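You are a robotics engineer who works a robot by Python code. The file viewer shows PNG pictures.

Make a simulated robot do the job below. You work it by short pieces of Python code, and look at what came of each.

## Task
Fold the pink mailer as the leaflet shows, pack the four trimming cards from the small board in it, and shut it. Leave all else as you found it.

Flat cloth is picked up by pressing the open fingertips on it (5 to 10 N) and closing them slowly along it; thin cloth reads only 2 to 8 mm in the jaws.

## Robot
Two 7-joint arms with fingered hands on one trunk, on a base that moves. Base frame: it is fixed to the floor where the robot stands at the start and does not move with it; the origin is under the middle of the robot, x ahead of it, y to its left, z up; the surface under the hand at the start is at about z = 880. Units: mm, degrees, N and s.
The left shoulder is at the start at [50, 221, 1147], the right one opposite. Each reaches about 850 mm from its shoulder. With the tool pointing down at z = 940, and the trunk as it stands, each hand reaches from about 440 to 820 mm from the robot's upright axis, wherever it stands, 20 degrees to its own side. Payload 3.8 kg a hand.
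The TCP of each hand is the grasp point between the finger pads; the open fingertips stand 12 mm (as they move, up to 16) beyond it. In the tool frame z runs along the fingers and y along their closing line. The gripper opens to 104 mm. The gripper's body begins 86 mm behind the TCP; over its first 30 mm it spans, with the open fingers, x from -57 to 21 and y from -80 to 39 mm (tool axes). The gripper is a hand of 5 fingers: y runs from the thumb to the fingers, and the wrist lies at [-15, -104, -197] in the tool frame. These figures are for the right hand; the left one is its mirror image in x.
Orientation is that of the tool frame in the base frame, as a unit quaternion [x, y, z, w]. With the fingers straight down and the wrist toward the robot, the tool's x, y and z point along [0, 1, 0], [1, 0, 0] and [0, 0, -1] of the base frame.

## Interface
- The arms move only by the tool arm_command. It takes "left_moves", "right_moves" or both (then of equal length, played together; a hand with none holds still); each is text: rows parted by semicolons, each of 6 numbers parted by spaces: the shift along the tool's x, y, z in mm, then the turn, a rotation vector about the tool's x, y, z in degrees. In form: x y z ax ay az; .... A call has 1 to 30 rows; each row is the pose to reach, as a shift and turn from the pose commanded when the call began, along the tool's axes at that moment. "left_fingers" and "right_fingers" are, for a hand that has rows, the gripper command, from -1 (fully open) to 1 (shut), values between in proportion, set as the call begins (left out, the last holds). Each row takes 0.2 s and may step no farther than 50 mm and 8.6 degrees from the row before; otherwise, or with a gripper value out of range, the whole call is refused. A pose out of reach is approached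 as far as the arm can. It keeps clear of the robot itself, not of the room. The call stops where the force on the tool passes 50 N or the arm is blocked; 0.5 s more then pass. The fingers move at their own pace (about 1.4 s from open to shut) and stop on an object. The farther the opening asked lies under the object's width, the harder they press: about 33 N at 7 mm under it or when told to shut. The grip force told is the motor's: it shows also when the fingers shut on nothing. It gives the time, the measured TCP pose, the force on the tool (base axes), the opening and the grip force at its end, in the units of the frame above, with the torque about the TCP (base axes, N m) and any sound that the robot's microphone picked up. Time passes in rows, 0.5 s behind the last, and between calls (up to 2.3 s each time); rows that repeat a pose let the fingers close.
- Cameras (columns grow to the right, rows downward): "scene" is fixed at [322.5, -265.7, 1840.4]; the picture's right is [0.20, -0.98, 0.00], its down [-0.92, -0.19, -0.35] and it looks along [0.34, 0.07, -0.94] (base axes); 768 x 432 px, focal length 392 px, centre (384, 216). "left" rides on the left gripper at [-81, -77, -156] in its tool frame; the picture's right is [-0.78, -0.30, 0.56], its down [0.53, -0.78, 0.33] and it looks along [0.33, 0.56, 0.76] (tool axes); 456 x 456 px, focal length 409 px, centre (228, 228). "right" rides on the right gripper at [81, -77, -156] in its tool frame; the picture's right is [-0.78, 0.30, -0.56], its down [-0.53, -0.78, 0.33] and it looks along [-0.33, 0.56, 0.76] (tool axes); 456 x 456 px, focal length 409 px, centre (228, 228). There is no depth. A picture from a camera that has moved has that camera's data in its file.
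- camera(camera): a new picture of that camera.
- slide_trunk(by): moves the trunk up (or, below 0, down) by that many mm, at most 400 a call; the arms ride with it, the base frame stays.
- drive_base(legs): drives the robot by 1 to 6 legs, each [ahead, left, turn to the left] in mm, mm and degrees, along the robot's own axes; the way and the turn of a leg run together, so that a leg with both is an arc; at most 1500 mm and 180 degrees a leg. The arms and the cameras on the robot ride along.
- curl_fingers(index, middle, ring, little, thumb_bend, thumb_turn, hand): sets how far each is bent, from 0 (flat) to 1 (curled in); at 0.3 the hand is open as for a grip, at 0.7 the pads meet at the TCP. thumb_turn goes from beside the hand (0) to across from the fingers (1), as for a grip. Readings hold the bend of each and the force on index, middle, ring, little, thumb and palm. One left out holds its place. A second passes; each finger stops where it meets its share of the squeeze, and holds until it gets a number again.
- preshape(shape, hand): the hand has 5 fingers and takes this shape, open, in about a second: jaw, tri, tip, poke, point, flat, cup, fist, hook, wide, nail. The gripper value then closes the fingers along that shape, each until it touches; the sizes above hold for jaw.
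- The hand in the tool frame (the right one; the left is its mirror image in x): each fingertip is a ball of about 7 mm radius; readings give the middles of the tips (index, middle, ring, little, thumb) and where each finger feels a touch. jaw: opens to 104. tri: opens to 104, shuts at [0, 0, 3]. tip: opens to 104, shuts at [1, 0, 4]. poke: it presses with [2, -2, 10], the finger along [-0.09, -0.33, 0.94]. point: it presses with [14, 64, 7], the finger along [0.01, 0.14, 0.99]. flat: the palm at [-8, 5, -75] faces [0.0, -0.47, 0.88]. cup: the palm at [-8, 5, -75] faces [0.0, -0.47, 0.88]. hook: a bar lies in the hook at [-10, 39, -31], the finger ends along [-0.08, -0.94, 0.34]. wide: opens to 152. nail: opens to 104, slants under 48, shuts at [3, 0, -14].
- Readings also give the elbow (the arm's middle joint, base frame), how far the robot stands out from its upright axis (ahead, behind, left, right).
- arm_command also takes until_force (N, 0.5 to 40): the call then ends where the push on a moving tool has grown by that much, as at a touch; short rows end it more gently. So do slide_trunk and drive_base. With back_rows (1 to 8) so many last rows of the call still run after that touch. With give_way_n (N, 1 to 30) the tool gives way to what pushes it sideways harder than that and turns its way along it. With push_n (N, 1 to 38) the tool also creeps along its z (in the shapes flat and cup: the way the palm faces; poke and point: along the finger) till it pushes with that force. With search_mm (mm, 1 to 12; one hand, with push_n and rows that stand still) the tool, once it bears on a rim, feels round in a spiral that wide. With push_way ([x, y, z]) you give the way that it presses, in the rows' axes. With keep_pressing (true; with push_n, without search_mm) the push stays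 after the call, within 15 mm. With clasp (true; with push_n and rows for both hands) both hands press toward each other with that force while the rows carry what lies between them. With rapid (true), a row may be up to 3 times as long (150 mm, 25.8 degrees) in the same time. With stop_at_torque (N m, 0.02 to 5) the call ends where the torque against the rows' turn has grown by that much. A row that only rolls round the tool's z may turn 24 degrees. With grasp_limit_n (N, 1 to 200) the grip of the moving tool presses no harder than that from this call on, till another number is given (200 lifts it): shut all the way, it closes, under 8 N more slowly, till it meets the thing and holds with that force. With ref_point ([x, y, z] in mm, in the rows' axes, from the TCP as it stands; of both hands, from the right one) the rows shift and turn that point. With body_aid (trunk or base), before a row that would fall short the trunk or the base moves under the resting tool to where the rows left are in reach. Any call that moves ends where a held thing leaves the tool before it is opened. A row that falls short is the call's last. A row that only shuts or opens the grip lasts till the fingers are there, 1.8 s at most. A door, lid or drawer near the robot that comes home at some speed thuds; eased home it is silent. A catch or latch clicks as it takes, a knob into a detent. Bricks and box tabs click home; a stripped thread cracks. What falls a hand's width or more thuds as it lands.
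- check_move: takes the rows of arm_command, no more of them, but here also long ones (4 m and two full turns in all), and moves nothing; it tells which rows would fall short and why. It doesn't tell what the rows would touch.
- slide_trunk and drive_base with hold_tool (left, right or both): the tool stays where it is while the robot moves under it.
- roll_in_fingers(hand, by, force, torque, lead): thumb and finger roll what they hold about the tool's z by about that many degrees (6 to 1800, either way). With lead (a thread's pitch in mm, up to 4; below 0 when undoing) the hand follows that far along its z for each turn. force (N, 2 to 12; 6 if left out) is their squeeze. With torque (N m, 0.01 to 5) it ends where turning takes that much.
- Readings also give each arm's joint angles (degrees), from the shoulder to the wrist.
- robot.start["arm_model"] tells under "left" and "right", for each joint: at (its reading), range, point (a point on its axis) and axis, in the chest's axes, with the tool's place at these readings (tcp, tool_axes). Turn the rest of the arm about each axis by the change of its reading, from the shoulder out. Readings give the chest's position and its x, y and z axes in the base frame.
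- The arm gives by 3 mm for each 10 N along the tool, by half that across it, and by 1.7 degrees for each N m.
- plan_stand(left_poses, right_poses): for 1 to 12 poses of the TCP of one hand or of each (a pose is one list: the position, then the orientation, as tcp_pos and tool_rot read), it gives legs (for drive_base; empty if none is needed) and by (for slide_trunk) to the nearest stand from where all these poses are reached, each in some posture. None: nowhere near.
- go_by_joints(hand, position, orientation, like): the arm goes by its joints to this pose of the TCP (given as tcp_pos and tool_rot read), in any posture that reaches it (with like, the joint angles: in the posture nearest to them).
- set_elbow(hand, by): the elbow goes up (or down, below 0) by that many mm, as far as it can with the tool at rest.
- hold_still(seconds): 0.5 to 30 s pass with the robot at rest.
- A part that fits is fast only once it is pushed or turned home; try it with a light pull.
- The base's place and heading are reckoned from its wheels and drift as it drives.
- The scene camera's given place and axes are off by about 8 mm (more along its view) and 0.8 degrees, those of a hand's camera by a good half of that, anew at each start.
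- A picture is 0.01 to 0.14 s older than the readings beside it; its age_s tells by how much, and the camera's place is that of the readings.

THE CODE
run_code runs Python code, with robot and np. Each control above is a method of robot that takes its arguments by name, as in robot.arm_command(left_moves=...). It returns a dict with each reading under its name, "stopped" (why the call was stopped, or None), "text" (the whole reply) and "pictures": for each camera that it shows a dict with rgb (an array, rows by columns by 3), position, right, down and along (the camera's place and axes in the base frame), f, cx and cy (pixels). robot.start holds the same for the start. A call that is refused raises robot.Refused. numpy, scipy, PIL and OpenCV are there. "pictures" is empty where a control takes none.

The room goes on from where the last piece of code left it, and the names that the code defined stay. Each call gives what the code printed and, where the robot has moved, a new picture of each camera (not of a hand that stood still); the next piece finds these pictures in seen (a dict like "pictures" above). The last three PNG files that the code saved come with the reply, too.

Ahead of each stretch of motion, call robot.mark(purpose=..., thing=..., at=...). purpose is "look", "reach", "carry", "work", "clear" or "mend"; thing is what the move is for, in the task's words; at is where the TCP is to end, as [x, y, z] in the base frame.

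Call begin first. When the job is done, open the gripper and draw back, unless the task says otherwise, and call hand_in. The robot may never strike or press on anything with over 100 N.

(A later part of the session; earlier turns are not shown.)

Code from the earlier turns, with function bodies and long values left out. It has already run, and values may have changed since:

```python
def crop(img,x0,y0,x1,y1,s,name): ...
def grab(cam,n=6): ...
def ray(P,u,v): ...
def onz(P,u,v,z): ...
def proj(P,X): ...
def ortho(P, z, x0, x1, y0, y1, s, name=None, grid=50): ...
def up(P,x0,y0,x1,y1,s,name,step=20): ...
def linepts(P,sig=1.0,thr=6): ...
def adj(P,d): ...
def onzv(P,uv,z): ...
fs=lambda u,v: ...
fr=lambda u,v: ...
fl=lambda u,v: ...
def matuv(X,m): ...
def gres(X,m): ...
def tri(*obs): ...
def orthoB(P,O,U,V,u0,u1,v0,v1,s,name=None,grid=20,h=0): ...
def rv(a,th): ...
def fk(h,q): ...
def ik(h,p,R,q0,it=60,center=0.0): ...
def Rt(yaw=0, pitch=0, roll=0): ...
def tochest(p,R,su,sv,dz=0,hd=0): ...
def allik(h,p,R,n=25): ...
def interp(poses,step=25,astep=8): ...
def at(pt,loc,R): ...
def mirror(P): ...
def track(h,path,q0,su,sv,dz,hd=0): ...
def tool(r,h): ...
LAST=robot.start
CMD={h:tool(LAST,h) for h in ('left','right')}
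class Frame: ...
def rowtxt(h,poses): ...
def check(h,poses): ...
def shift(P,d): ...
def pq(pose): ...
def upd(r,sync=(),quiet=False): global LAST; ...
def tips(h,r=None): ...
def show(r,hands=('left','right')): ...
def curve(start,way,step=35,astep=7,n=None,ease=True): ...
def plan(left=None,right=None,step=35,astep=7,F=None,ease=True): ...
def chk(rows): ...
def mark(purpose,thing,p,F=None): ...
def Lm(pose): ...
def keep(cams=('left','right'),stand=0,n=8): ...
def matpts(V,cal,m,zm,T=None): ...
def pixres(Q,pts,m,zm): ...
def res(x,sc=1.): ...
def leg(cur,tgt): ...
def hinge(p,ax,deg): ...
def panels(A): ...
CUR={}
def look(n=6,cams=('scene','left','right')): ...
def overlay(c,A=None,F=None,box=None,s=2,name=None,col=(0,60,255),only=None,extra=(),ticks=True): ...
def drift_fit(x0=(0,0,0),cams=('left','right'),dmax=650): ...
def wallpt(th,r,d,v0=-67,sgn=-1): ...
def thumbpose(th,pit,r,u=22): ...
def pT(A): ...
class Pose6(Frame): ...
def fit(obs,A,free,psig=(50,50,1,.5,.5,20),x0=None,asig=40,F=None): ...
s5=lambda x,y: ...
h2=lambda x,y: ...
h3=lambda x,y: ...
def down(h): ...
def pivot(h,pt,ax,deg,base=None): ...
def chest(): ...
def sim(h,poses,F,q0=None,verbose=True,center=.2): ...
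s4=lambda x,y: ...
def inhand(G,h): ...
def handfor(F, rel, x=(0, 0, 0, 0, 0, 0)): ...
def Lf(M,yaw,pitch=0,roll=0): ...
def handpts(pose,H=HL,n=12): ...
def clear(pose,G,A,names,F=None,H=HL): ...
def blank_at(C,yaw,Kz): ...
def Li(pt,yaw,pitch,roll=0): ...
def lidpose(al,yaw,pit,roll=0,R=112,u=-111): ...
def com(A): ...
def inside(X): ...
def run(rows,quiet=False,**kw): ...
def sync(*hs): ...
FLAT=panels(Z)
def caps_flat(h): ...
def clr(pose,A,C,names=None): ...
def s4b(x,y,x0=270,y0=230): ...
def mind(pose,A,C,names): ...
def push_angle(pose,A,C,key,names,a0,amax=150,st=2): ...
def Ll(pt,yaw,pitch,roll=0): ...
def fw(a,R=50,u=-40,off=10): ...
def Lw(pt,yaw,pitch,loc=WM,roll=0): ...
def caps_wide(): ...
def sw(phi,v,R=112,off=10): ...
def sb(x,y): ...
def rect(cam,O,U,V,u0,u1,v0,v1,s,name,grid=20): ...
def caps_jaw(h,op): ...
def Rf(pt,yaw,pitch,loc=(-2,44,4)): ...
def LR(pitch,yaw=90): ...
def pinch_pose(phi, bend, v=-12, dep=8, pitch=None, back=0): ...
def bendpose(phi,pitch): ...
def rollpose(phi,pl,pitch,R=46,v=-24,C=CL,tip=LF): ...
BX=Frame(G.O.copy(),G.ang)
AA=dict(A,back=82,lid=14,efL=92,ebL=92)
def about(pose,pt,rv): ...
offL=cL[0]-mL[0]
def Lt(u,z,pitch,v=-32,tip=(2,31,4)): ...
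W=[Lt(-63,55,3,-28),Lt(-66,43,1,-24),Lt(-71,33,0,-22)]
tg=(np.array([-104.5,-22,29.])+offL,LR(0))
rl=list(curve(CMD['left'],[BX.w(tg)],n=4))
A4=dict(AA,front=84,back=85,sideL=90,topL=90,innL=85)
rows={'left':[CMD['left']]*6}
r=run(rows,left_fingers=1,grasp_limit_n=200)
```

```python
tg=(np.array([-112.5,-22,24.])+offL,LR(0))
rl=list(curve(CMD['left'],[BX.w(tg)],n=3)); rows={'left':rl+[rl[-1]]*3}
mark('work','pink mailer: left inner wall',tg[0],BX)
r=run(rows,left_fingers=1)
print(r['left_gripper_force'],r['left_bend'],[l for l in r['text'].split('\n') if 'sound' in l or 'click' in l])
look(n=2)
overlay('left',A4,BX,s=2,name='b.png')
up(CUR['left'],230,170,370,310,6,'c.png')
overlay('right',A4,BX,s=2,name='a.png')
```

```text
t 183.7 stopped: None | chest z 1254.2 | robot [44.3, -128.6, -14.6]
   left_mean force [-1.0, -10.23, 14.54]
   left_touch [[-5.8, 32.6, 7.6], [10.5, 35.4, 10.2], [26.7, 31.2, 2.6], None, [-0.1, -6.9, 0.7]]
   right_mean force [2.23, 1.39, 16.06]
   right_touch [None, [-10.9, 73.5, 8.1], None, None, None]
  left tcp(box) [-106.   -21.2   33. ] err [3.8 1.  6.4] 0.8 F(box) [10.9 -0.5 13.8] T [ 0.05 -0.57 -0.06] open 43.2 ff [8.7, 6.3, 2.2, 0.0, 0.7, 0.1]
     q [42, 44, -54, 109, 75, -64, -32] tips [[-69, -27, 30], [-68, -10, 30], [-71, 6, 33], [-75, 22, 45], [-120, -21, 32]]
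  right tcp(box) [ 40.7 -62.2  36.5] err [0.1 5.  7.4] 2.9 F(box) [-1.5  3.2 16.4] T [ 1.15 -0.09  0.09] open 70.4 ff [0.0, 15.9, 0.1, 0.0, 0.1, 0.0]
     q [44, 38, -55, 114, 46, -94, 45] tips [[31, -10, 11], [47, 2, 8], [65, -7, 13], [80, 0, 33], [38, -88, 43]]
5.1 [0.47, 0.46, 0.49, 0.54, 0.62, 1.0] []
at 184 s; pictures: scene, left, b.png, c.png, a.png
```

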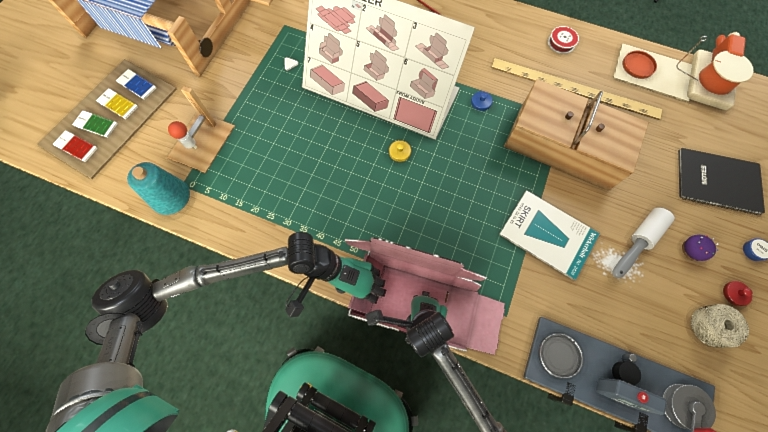

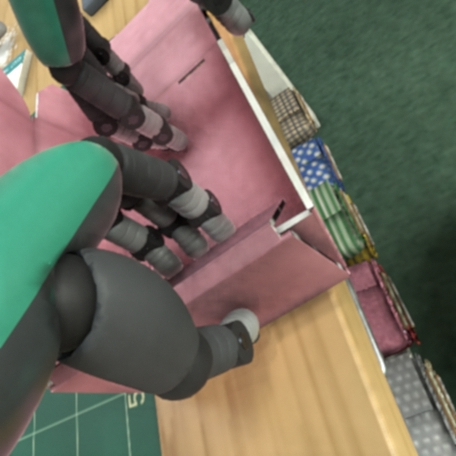

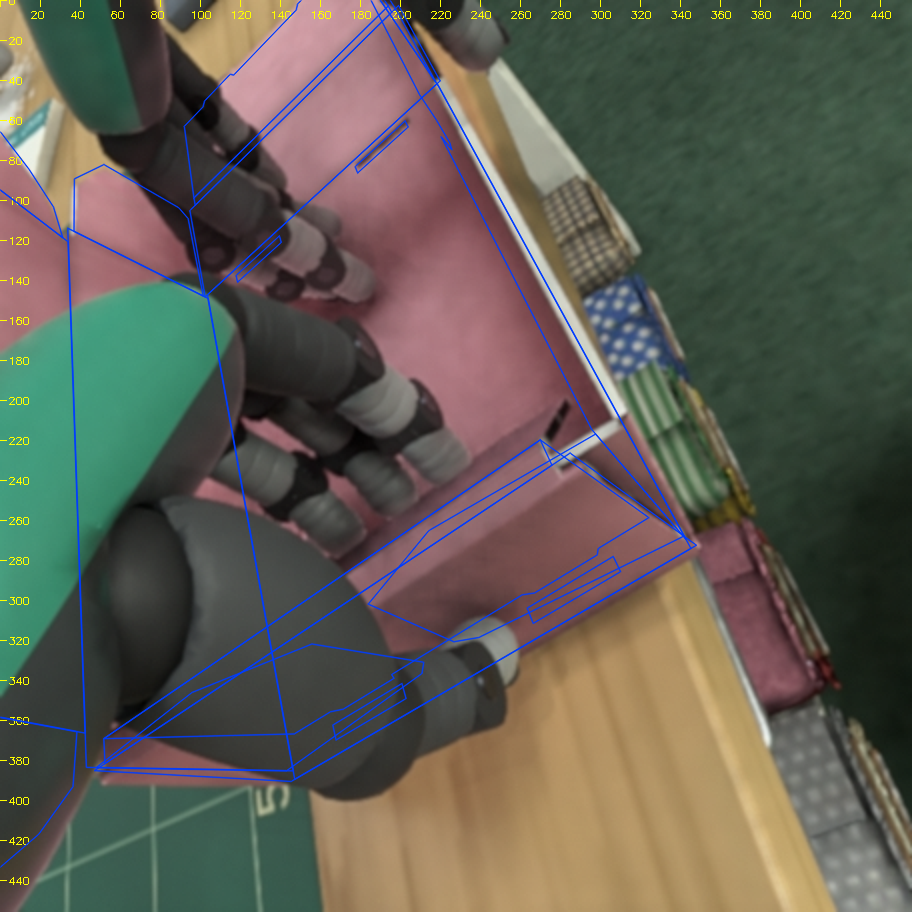

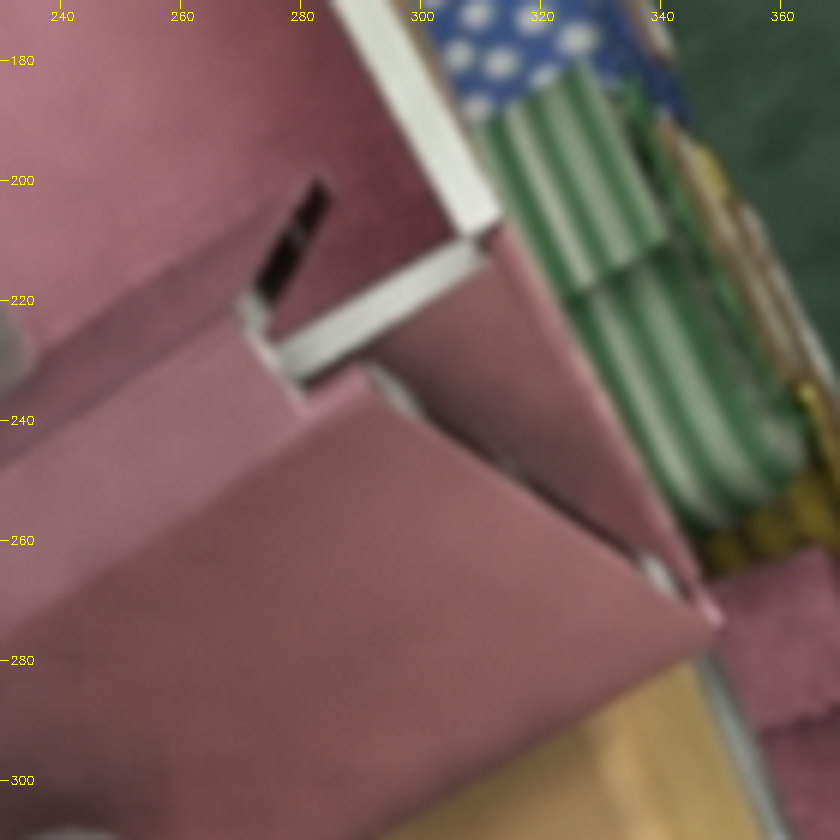

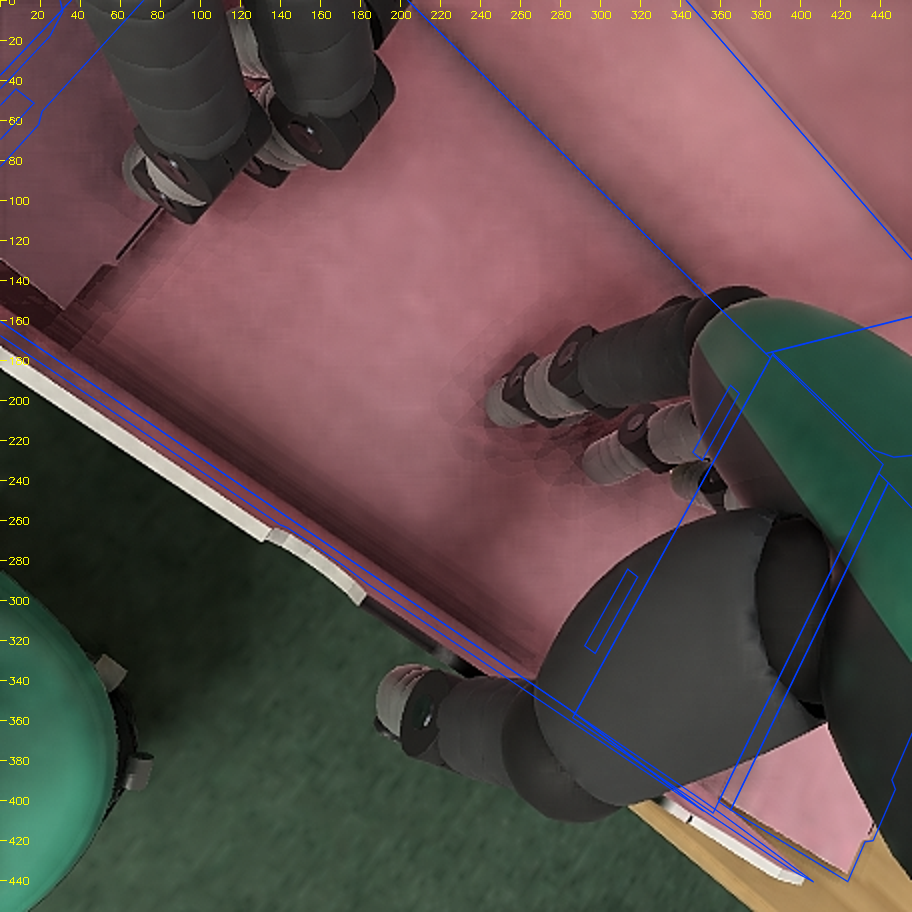

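```python
up(CUR['right'],0,80,130,200,8,'a.png',step=10)
X=tri((CUR['left'],283.5,199.5),(CUR['right'],31,158)) if False else None
def tri2(a,pa,b,pb):
    o1,o2=np.array(CUR[a]['position']),np.array(CUR[b]['position'])
    def rd(P,p): 
        d=np.array(P['along'])+np.array(P['right'])*(p[0]-P['cx'])/P['f']+np.array(P['down'])*(p[1]-P['cy'])/P['f']; return d/np.linalg.norm(d)
    d1,d2=rd(CUR[a],pa),rd(CUR[b],pb); t=np.linalg.lstsq(np.c_[d1,-d2],o2-o1,rcond=None)[0]
    x1,x2=o1+t[0]*d1,o2+t[1]*d2; return BX.inv((x1+x2)/2).round(1),np.linalg.norm(x1-x2).round(1)
print(tri2('left',(283,199),'right',(31,158)))
def onv(c,p,v):
    P=CUR[c]; o=BX.inv(np.array(P['position'])); d=BX.R.T@(np.array(P['along'])+np.array(P['right'])*(p[0]-P['cx'])/P['f']+np.array(P['down'])*(p[1]-P['cy'])/P['f']); return (o+d*(v-o[1])/d[1]).round(1)
for nm,p,v in [('end top',(283,199),-62),('end bot',(286,203),-62),('strip in',(270,222),-64.5),('strip out',(280.5,239),-64.5),('outer top',(291,231),-68.5),('outer bottom',(349,277),-68.5)]:
    print(nm,onv('left',p,v),onv('left',p,v+2))
print(onv('right',(31,158),-62),onv('right',(59,132),-45))
```

```text
(array([-64.3, -60.6,  18.4]), np.float64(0.7))
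end top [-67.2 -62.   22.4] [-61.3 -60.   14.3]
end bot [-68.9 -62.   20.6] [-63.2 -60.   12.5]
strip in [-103.5  -64.5   65.2] [-99.2 -62.5  58.9]
strip out [-110.2  -64.5   62.3] [-106.3  -62.5   55.8]
outer top [-108.1  -68.5   59.5] [-103.5  -66.5   52. ]
outer bottom [-111.5  -68.5    3.6] [-107.2  -66.5   -7.1]
[-62.5 -62.   33.1] [-62.  -45.   22.5]
at 184 s; pictures: a.png
```

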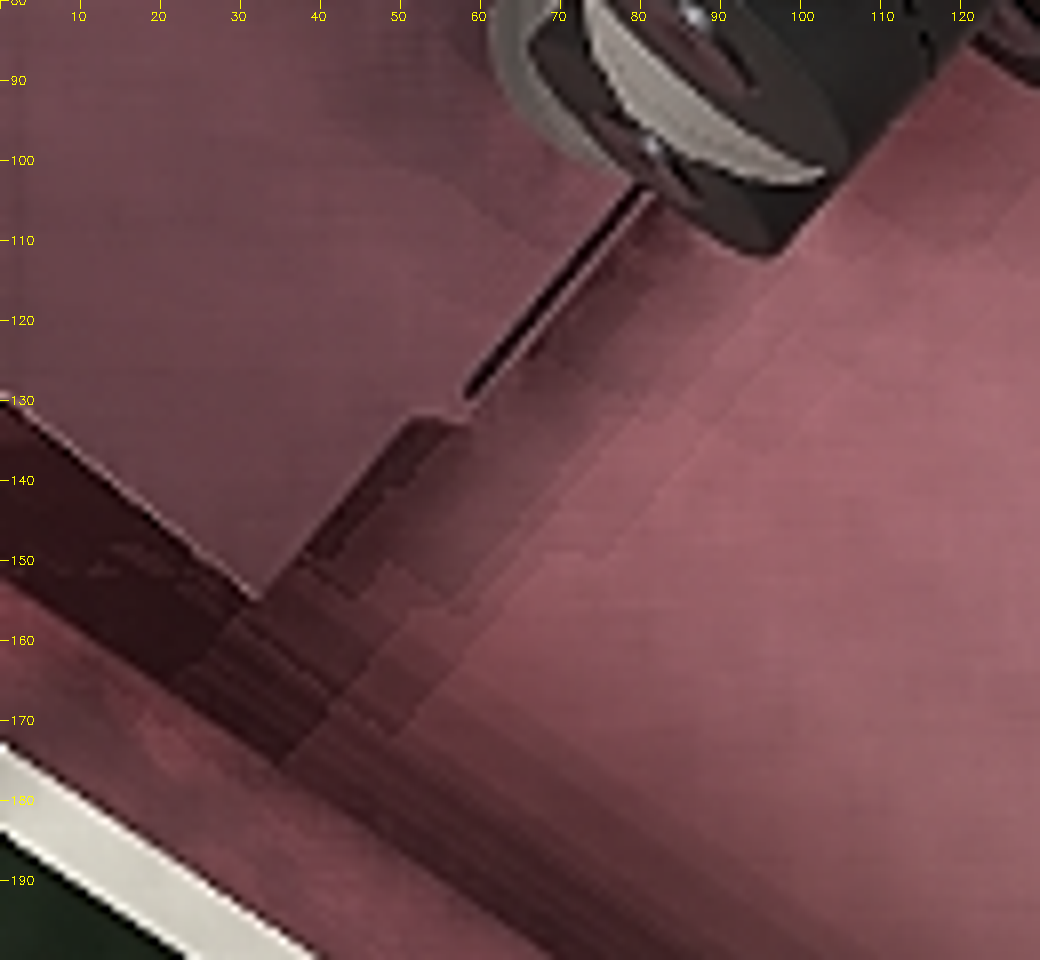

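```python
tg=(np.array([-102,-22,38.])+offL,LR(0))
rl=list(curve(CMD['left'],[BX.w(tg)],n=3))
cR=BX.invp(CMD['right']); ft=np.array(LAST['right_fingertips']); piv=cR[0]+cR[1]@ft[1]
mR=BX.invp(tool(LAST,'right')); pm=mR[0]+mR[1]@ft[1]
def sw2(pose,pt,k): return about(about(pose,pt,[-5*k,0,0]),pt,[0,0,31*k])
for k in (0,.5,.8,1):
    q=sw2(mR,pm,k); print(k,[(q[0]+q[1]@f).round().tolist() for f in ft])
rr=[BX.w(sw2(cR,piv,k)) for k in np.linspace(0,1,7)[1:]]
rows={'left':rl+[rl[-1]]*5,'right':[CMD['right']]*2+rr}
if chk(rows):
    mark('mend','pink mailer: square front wall',BX.inv(rr[-1][0]),BX)
    r=run(rows)
    print(r['left_gripper_force'],r['left_bend'],[l for l in r['text'].split('\n') if 'sound' in l or 'click' in l])
    look(n=2)
    A4=dict(AA,front=88,back=83,sideL=90,topL=90,innL=50)
    overlay('scene',A4,BX,box=(270,210,510,390),s=4,name='a.png')
    overlay('left',A4,BX,s=2,name='b.png')
    overlay('right',A4,BX,s=2,name='c.png')
```

```text
0 [[31.0, -10.0, 11.0], [47.0, 2.0, 8.0], [65.0, -7.0, 13.0], [80.0, -0.0, 33.0], [38.0, -88.0, 43.0]]
0.5 [[35.0, -13.0, 12.0], [47.0, 2.0, 8.0], [66.0, -1.0, 14.0], [79.0, 10.0, 33.0], [62.0, -86.0, 47.0]]
0.8 [[38.0, -15.0, 12.0], [47.0, 2.0, 8.0], [67.0, 2.0, 14.0], [77.0, 15.0, 33.0], [75.0, -82.0, 49.0]]
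1 [[39.0, -16.0, 12.0], [47.0, 2.0, 8.0], [66.0, 4.0, 14.0], [76.0, 19.0, 33.0], [84.0, -78.0, 51.0]]
8 rows: every row is in reach
t 185.8 stopped: None | chest z 1255.6 | robot [44.2, -128.6, -14.6]
   left_touch [[-5.9, 27.6, 6.8], [9.3, 29.3, 8.5], [27.3, 24.0, 4.5], None, [-1.5, -6.9, 1.1]]
   right_touch [None, [-11.8, 74.8, 8.0], None, None, [6.1, -26.5, -5.8]]
  left tcp(box) [-101.6  -23.6   36.9] err [-2.3 -1.5 -3.7] 0.9 F(box) [-0.2 -2.5 -1.9] T [ 0.01 -0.11  0.  ] open 37.5 ff [4.9, 1.4, 0.4, 0.0, 7.8, 0.1]
     q [43, 42, -55, 109, 74, -66, -29] tips [[-69, -31, 32], [-68, -12, 32], [-71, 3, 37], [-71, 19, 48], [-114, -25, 36]]
  right tcp(box) [ 68.  -57.   41.6] err [-4.4  2.1  7.2] 3.1 F(box) [-2.4 -2.1 17.2] T [ 1.51  0.31 -0.41] open 72.7 ff [0.0, 17.4, 0.0, 0.0, 8.1, 0.0]
     q [49, 39, -57, 108, 57, -93, 12] tips [[35, -18, 12], [47, 3, 9], [62, 1, 14], [71, 16, 33], [74, -85, 52]]
15.3 [0.51, 0.5, 0.53, 0.54, 0.62, 1.0] []
at 186 s; pictures: scene, right, left, a.png, b.png, c.png
```

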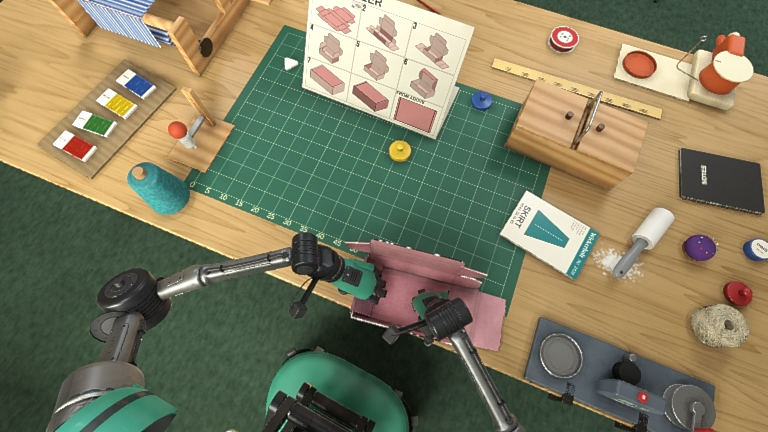

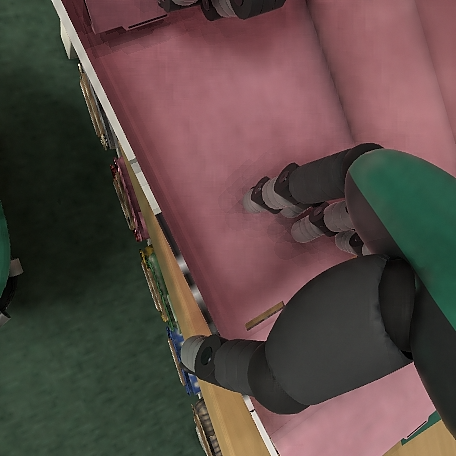

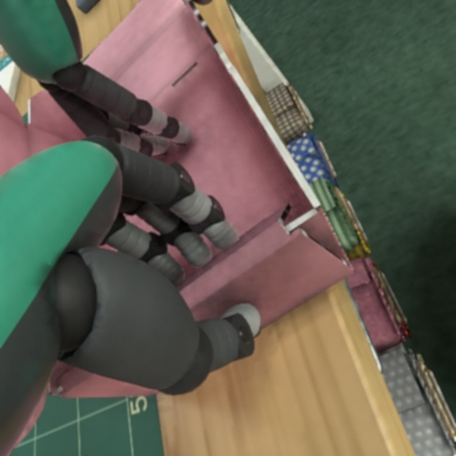

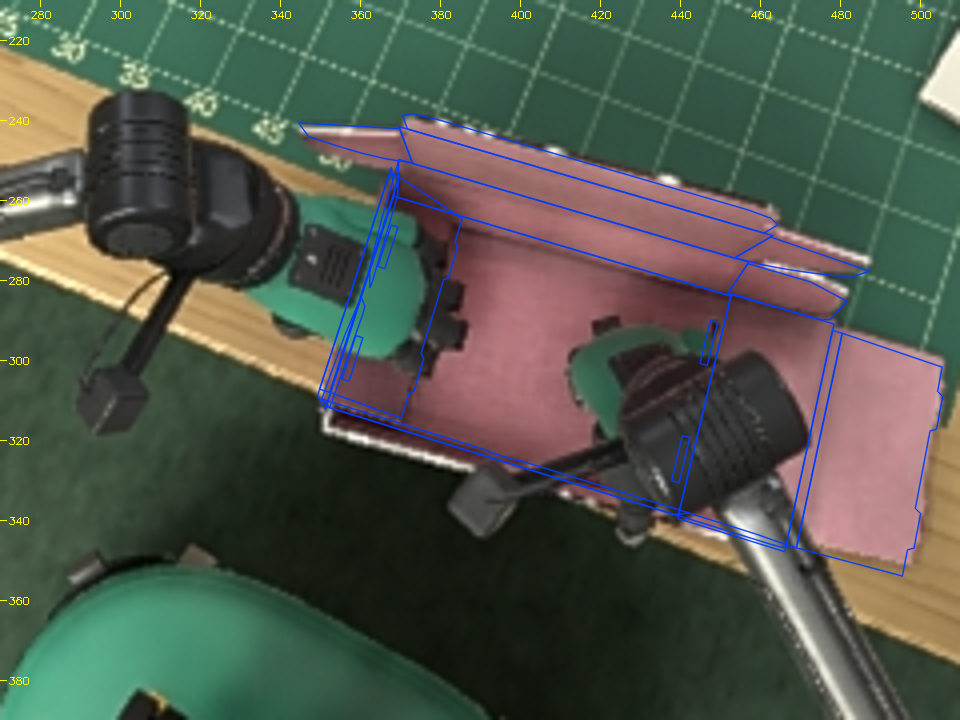

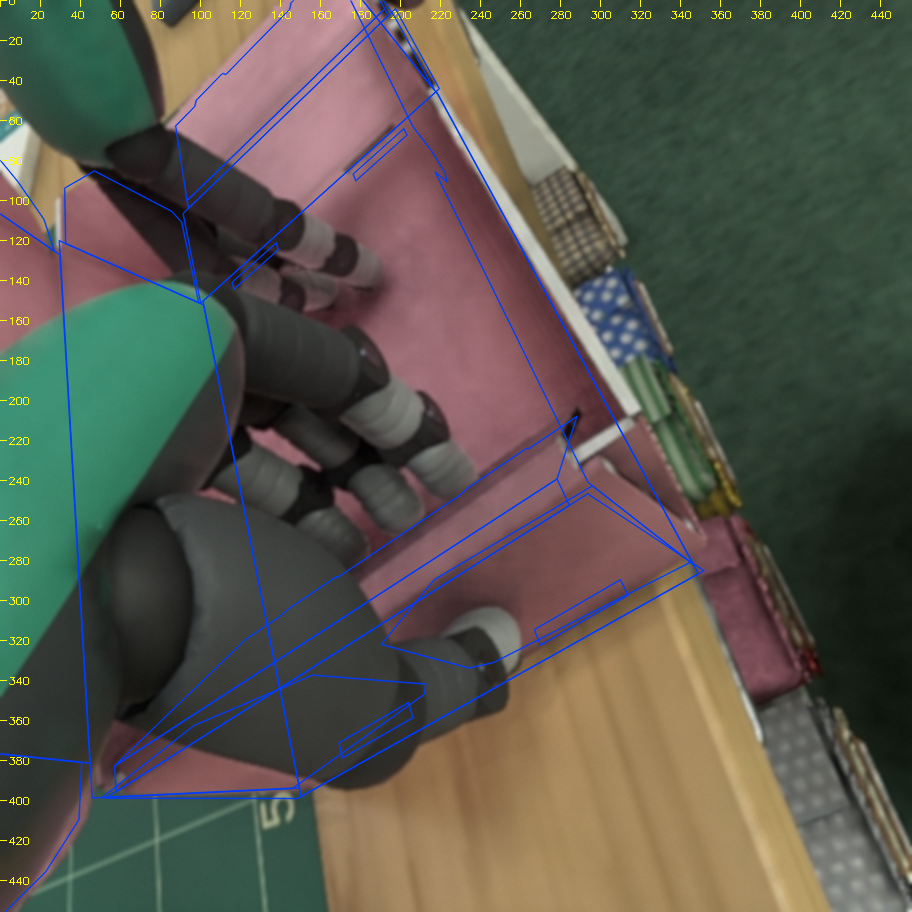

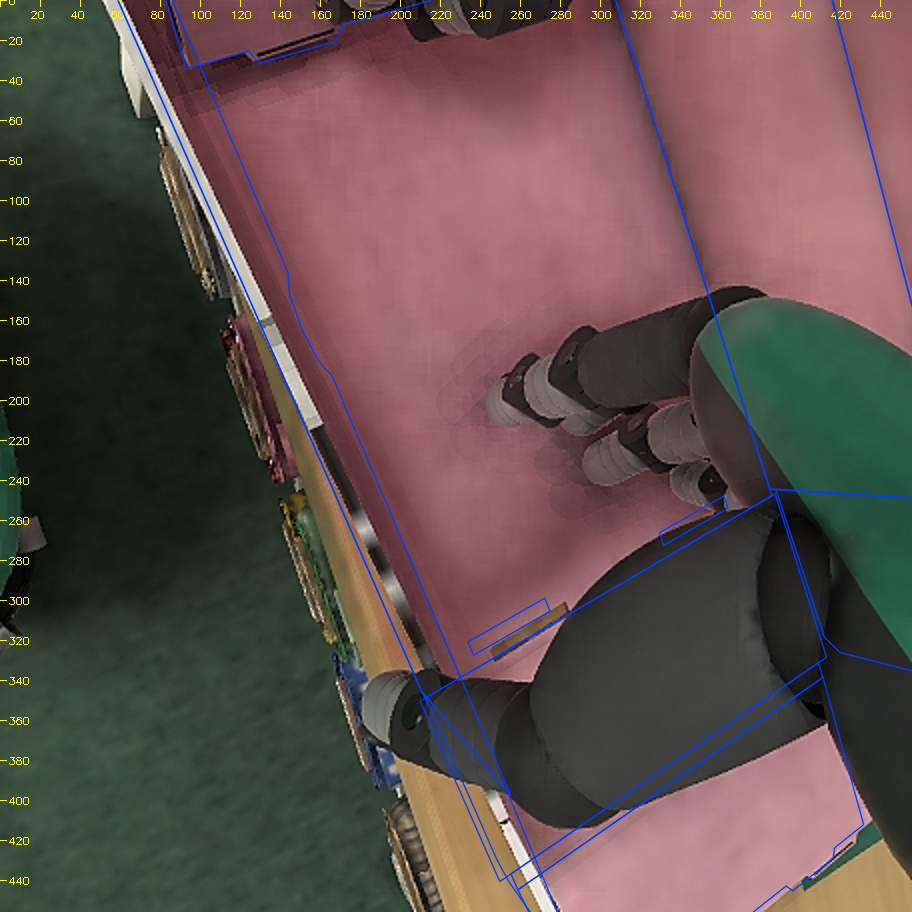

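```python
import inspect
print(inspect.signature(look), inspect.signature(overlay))
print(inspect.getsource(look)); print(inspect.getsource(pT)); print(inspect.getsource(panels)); print(FLAT); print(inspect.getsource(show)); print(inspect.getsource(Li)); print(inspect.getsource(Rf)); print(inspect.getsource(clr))
look()
up(CUR['scene'],270,210,510,390,4,'s.png'); up(CUR['left'],0,0,456,456,2,'l.png',40); up(CUR['right'],0,0,456,456,2,'r.png',40)
```

```text
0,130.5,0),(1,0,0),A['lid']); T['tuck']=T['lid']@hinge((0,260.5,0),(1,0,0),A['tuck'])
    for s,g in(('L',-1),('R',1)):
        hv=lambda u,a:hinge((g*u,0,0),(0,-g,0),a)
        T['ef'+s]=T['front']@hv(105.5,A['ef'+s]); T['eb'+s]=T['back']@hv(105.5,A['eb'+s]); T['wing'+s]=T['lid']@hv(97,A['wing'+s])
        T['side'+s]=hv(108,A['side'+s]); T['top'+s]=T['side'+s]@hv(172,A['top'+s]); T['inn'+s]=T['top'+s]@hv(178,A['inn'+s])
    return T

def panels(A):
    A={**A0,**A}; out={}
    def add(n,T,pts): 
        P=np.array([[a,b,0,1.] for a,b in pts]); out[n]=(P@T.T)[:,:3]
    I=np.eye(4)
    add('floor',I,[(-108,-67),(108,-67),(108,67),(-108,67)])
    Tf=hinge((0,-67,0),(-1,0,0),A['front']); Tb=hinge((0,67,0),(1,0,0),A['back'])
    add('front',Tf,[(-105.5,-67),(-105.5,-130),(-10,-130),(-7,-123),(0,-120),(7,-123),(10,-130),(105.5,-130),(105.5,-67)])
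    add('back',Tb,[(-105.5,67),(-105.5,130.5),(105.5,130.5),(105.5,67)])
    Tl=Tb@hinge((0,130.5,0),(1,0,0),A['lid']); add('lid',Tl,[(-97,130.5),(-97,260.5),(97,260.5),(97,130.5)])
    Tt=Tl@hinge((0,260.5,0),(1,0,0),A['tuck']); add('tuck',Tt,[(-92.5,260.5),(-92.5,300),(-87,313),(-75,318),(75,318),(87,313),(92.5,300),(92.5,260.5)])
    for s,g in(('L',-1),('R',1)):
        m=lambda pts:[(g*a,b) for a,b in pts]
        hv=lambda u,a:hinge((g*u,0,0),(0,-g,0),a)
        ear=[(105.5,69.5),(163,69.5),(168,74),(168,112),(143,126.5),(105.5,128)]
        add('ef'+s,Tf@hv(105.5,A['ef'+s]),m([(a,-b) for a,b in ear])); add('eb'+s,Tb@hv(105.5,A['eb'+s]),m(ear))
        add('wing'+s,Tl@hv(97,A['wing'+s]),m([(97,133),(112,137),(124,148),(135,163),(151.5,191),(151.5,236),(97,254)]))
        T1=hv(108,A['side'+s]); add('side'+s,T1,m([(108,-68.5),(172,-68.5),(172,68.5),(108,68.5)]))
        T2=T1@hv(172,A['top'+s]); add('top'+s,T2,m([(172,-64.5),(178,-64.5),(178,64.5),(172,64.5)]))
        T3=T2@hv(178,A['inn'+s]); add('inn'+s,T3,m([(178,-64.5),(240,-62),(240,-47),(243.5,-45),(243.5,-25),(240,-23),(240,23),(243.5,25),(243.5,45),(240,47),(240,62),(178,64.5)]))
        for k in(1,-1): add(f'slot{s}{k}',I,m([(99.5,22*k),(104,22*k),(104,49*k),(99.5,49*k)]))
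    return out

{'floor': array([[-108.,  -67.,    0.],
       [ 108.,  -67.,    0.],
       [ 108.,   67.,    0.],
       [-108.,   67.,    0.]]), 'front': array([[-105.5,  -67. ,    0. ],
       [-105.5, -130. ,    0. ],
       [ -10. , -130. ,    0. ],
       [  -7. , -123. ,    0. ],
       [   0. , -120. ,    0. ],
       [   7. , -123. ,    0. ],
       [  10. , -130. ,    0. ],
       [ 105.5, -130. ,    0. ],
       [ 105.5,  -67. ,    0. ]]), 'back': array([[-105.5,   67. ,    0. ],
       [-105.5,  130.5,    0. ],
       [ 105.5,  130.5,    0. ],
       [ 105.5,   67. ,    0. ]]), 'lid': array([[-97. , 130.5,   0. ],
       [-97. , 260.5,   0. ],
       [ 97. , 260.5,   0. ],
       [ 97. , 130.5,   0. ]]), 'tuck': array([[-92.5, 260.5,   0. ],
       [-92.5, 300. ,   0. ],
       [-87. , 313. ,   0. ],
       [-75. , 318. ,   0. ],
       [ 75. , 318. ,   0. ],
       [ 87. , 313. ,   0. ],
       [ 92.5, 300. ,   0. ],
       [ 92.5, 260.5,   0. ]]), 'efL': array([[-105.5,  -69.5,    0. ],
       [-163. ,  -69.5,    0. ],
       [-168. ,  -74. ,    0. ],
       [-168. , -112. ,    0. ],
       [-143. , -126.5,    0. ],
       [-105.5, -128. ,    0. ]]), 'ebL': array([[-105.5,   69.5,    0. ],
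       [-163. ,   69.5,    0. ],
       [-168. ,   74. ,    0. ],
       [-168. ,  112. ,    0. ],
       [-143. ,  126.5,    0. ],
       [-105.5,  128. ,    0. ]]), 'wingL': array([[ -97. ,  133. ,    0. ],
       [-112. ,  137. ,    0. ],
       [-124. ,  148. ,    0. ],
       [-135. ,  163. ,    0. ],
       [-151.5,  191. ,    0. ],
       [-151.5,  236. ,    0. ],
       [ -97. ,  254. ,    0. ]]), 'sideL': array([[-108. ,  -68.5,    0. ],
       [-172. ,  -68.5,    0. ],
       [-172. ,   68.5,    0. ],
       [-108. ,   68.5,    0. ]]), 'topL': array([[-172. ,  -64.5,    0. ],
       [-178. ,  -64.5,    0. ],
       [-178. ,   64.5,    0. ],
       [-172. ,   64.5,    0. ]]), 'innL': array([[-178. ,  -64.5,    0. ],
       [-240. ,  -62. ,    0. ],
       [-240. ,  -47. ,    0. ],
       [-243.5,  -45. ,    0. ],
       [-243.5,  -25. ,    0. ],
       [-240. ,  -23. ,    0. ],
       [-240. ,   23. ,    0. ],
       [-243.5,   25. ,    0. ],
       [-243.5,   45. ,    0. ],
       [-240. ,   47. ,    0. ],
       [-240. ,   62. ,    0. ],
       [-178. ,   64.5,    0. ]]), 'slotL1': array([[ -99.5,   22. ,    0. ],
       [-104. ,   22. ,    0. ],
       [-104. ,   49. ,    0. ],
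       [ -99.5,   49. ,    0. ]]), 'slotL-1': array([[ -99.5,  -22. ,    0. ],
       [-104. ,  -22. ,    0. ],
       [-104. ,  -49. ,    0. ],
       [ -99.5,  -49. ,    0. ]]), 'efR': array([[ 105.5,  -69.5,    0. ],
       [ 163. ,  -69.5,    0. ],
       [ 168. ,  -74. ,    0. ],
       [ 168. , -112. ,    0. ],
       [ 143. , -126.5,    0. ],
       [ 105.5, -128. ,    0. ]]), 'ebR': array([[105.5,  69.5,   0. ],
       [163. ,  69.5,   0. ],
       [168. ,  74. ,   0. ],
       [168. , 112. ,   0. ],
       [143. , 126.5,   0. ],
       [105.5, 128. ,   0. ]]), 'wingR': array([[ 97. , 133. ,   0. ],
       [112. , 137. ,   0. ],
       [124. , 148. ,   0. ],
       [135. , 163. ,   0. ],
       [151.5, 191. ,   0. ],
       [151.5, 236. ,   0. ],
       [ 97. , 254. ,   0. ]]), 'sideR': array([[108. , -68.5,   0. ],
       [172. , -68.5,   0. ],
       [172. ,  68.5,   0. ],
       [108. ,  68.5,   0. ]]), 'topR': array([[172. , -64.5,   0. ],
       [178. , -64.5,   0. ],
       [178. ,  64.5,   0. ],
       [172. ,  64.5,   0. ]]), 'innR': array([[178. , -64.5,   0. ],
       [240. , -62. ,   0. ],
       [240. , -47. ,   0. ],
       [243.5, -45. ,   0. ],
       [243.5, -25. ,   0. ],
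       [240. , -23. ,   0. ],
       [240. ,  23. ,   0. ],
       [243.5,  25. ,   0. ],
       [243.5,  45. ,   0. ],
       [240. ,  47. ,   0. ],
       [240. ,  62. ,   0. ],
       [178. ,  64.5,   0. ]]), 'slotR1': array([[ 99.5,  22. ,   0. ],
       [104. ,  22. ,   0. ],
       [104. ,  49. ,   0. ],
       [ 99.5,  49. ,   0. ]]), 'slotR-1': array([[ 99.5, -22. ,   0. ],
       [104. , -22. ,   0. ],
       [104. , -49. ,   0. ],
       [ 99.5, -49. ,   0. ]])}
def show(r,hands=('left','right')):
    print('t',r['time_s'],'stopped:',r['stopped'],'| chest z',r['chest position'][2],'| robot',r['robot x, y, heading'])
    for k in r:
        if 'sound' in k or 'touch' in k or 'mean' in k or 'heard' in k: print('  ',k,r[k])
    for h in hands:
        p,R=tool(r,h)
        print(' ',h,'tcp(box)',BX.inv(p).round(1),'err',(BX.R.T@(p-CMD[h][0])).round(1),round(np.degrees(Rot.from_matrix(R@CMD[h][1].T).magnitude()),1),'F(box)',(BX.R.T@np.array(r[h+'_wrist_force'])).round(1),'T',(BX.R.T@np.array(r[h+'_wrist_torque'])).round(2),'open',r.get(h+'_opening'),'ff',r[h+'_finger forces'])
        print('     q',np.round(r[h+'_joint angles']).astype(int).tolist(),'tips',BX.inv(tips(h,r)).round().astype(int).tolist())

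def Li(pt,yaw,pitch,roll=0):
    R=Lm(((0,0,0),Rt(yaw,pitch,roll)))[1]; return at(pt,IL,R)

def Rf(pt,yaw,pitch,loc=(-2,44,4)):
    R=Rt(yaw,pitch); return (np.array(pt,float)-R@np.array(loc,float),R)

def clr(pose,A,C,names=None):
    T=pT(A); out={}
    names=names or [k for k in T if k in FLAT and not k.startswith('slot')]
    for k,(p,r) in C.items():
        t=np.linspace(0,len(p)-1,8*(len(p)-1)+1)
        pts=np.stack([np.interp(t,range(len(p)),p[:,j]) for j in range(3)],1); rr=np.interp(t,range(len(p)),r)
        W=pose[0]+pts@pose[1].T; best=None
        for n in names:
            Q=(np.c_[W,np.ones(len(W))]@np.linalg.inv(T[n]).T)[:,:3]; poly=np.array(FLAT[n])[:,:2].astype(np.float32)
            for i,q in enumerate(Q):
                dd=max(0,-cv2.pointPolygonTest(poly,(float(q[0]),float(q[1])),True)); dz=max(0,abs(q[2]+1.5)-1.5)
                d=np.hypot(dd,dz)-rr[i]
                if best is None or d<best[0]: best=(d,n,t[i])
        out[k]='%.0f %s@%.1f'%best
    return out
at 186 s; pictures: s.png, l.png, r.png
```

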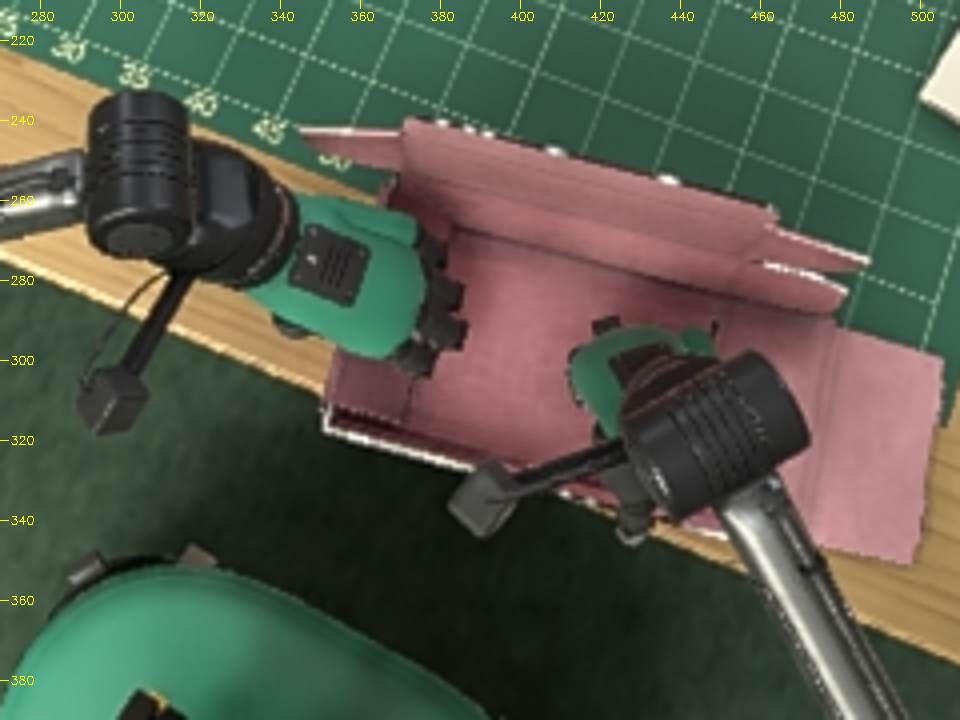

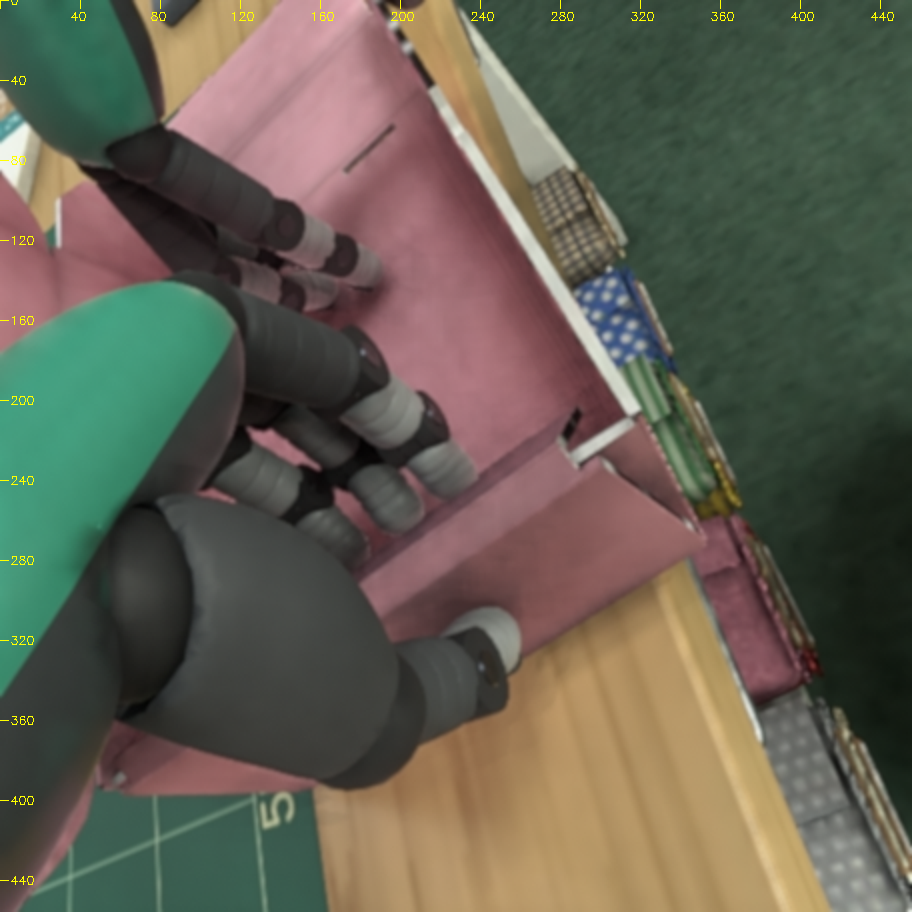

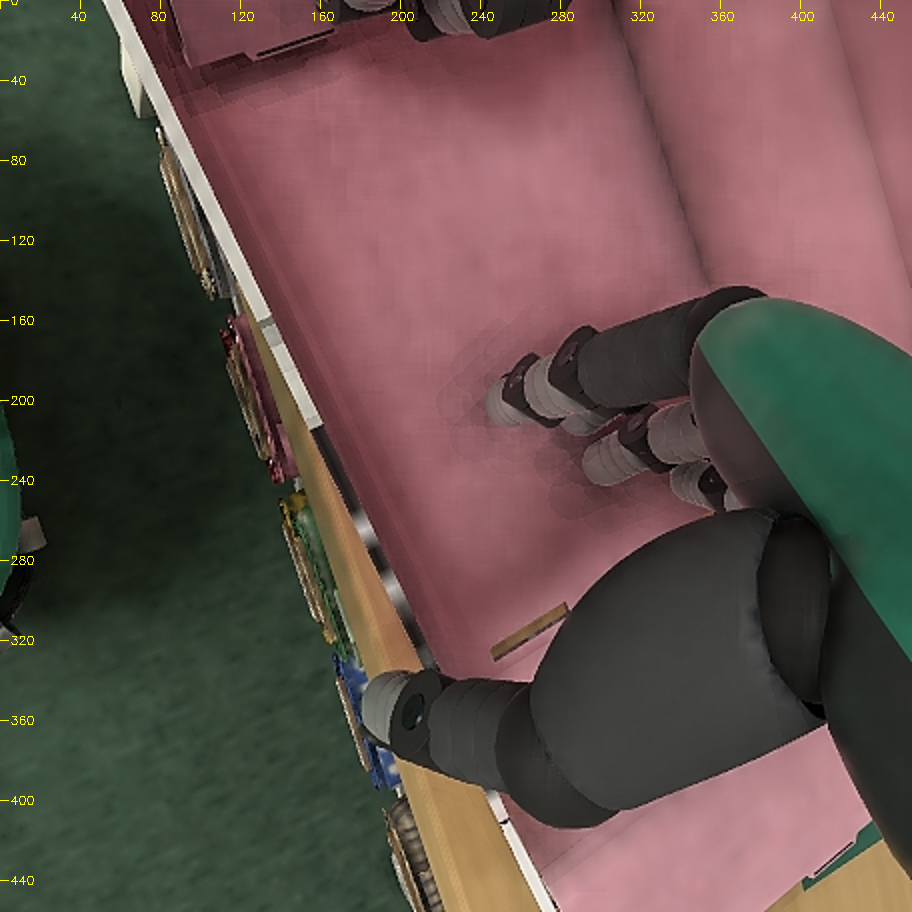

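```python
up(CUR['left'],240,170,370,300,7,'l.png',10); up(CUR['left'],0,330,130,456,7,'l2.png',10)
AA.update(front=80,back=83,sideL=90,topL=90,innL=50)
overlay('left',AA,BX,(0,0,456,456),2,'l3.png')
print(BX.inv(CUR['left']['position']), BX.inv(CUR['right']['position']), BX.inv(CUR['scene']['position']))
```

```text
[-175.75 -103.04  191.23] [   0.15 -102.99  213.96] [ -11.83 -148.46  956.03]
at 186 s; pictures: l.png, l2.png, l3.png
```

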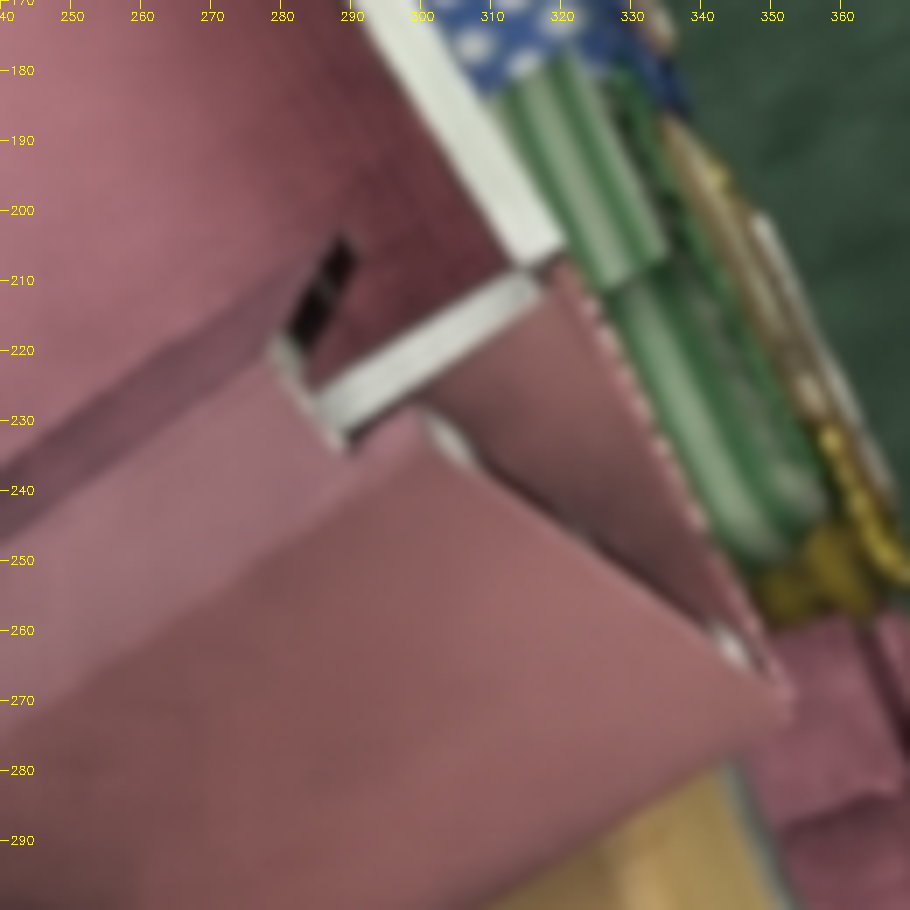

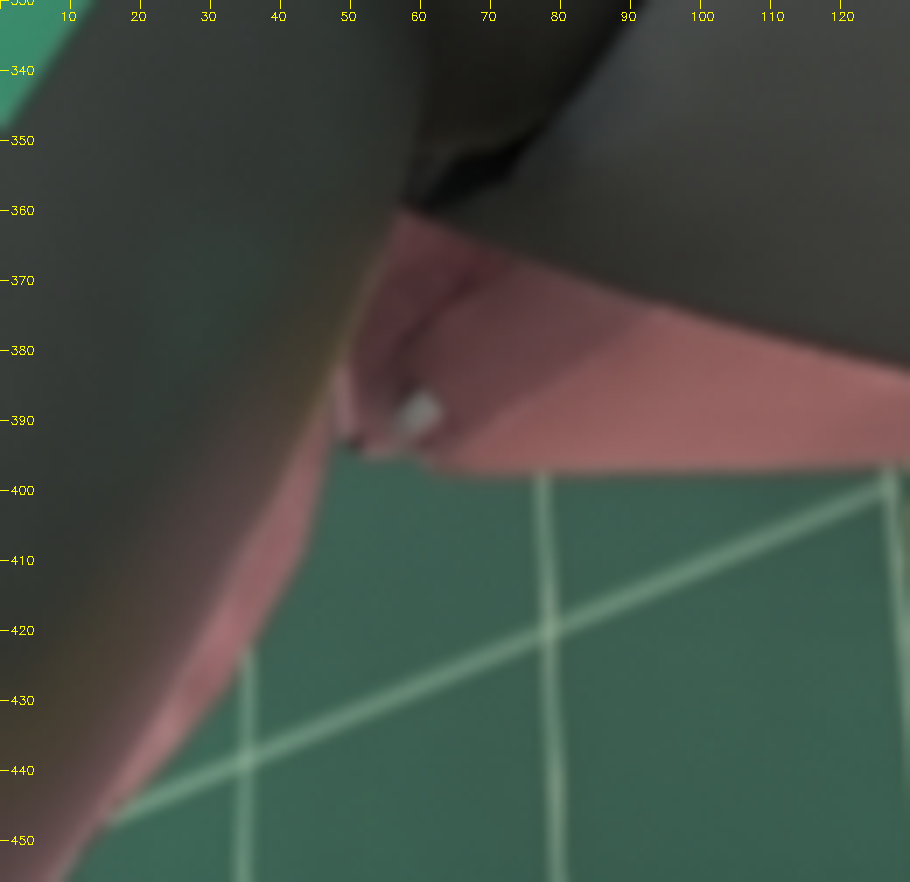

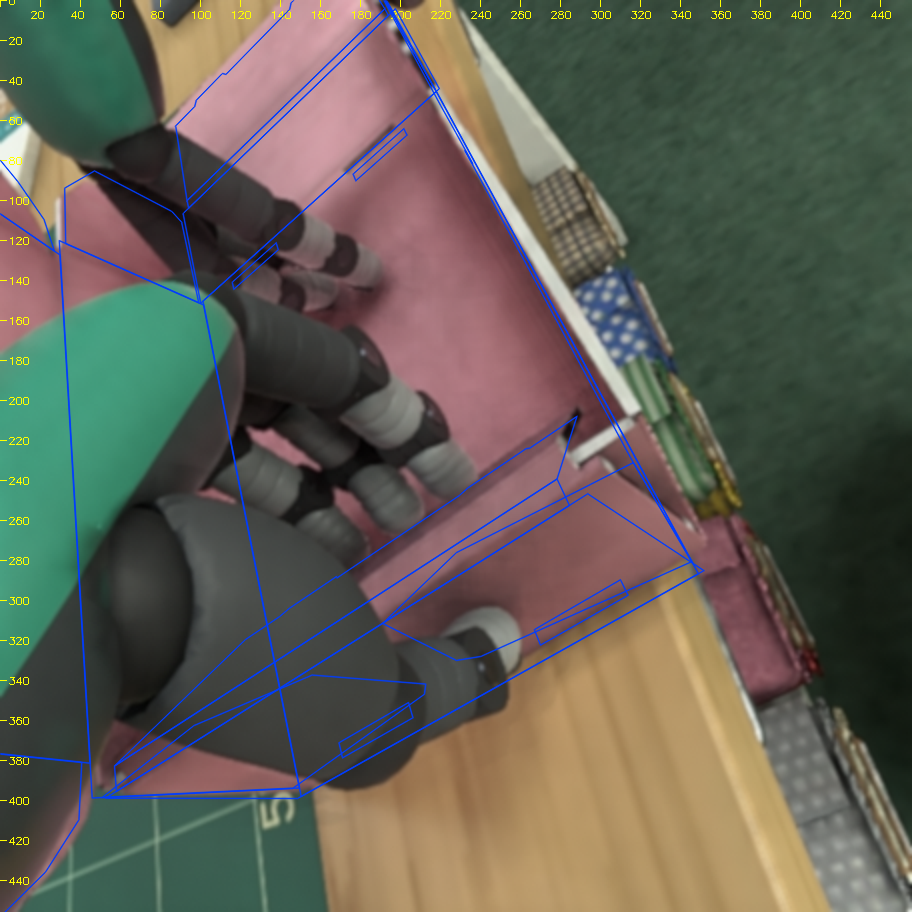

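```python
c=BX.invp(CMD['left']); print(c[0], BX.inv(tool(LAST,'left')[0]))
tgt=(c[0]+[6,0,2],c[1])
mark('mend','pink mailer: left inner wall, free the front ear',tgt[0])
rows={'left':[BX.w((c[0]+[3,0,1],c[1])),BX.w(tgt)]}
r=run(rows,left_fingers=1-2*51/152)
print(r['text'][:200])
look()
up(CUR['left'],0,0,456,456,2,'l.png',40)
```

```text
[-99.28 -22.16  40.58] [-101.57  -23.64   36.9 ]
t 187.8 stopped: None | chest z 1254.5 | robot [44.3, -128.6, -14.6]
   left_touch [[-6.4, 34.9, 9.3], None, [26.5, 30.2, 5.1], None, None]
   right_touch [None, [-10.7, 74.8, 8.7], None, None, [3.3, -18.3, -11.0]]
  left tcp(box) [-95.7 -23.9  39.7] err [-2.5 -1.7 -2.9] 1.0 F(box) [ 1.6  1.2 -0.1] T [ 0.03 -0.02  0.02] open 58.1 ff [0.8, 0.1, 0.4, 0.0, 0.0, 0.1]
     q [44, 42, -55, 109, 73, -67, -28] tips [[-57, -30, 35], [-57, -13, 36], [-63, 4, 39], [-60, 19, 51], [-129, -23, 37]]
  right tcp(box) [ 71.1 -53.5  42.6] err [-1.3  5.7  8.2] 2.8 F(box) [ 1.1  2.5 17.5] T [ 1.12  0.43 -0.1 ] open 62.1 ff [0.2, 16.3, 0.0, 0.0, 2.0, 0.1]
     q [49, 38, -56, 107, 57, -93, 11] tips [[38, -15, 12], [50, 4, 8], [65, 5, 15], [74, 19, 34], [75, -73, 46]]
time_s: 187.8
left_tcp_pos: [450.6, -187.6, 922.5]
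left_tool_rot: [0.999, -0.037, -0.001, -0.009]
left_wrist_force: [1.1, -1.7, -0.1]
left_wrist_torque: [-0.02, -0.03, 0.02]
left_opening: 58.1
left_gr
at 188 s; pictures: scene, left, l.png
```

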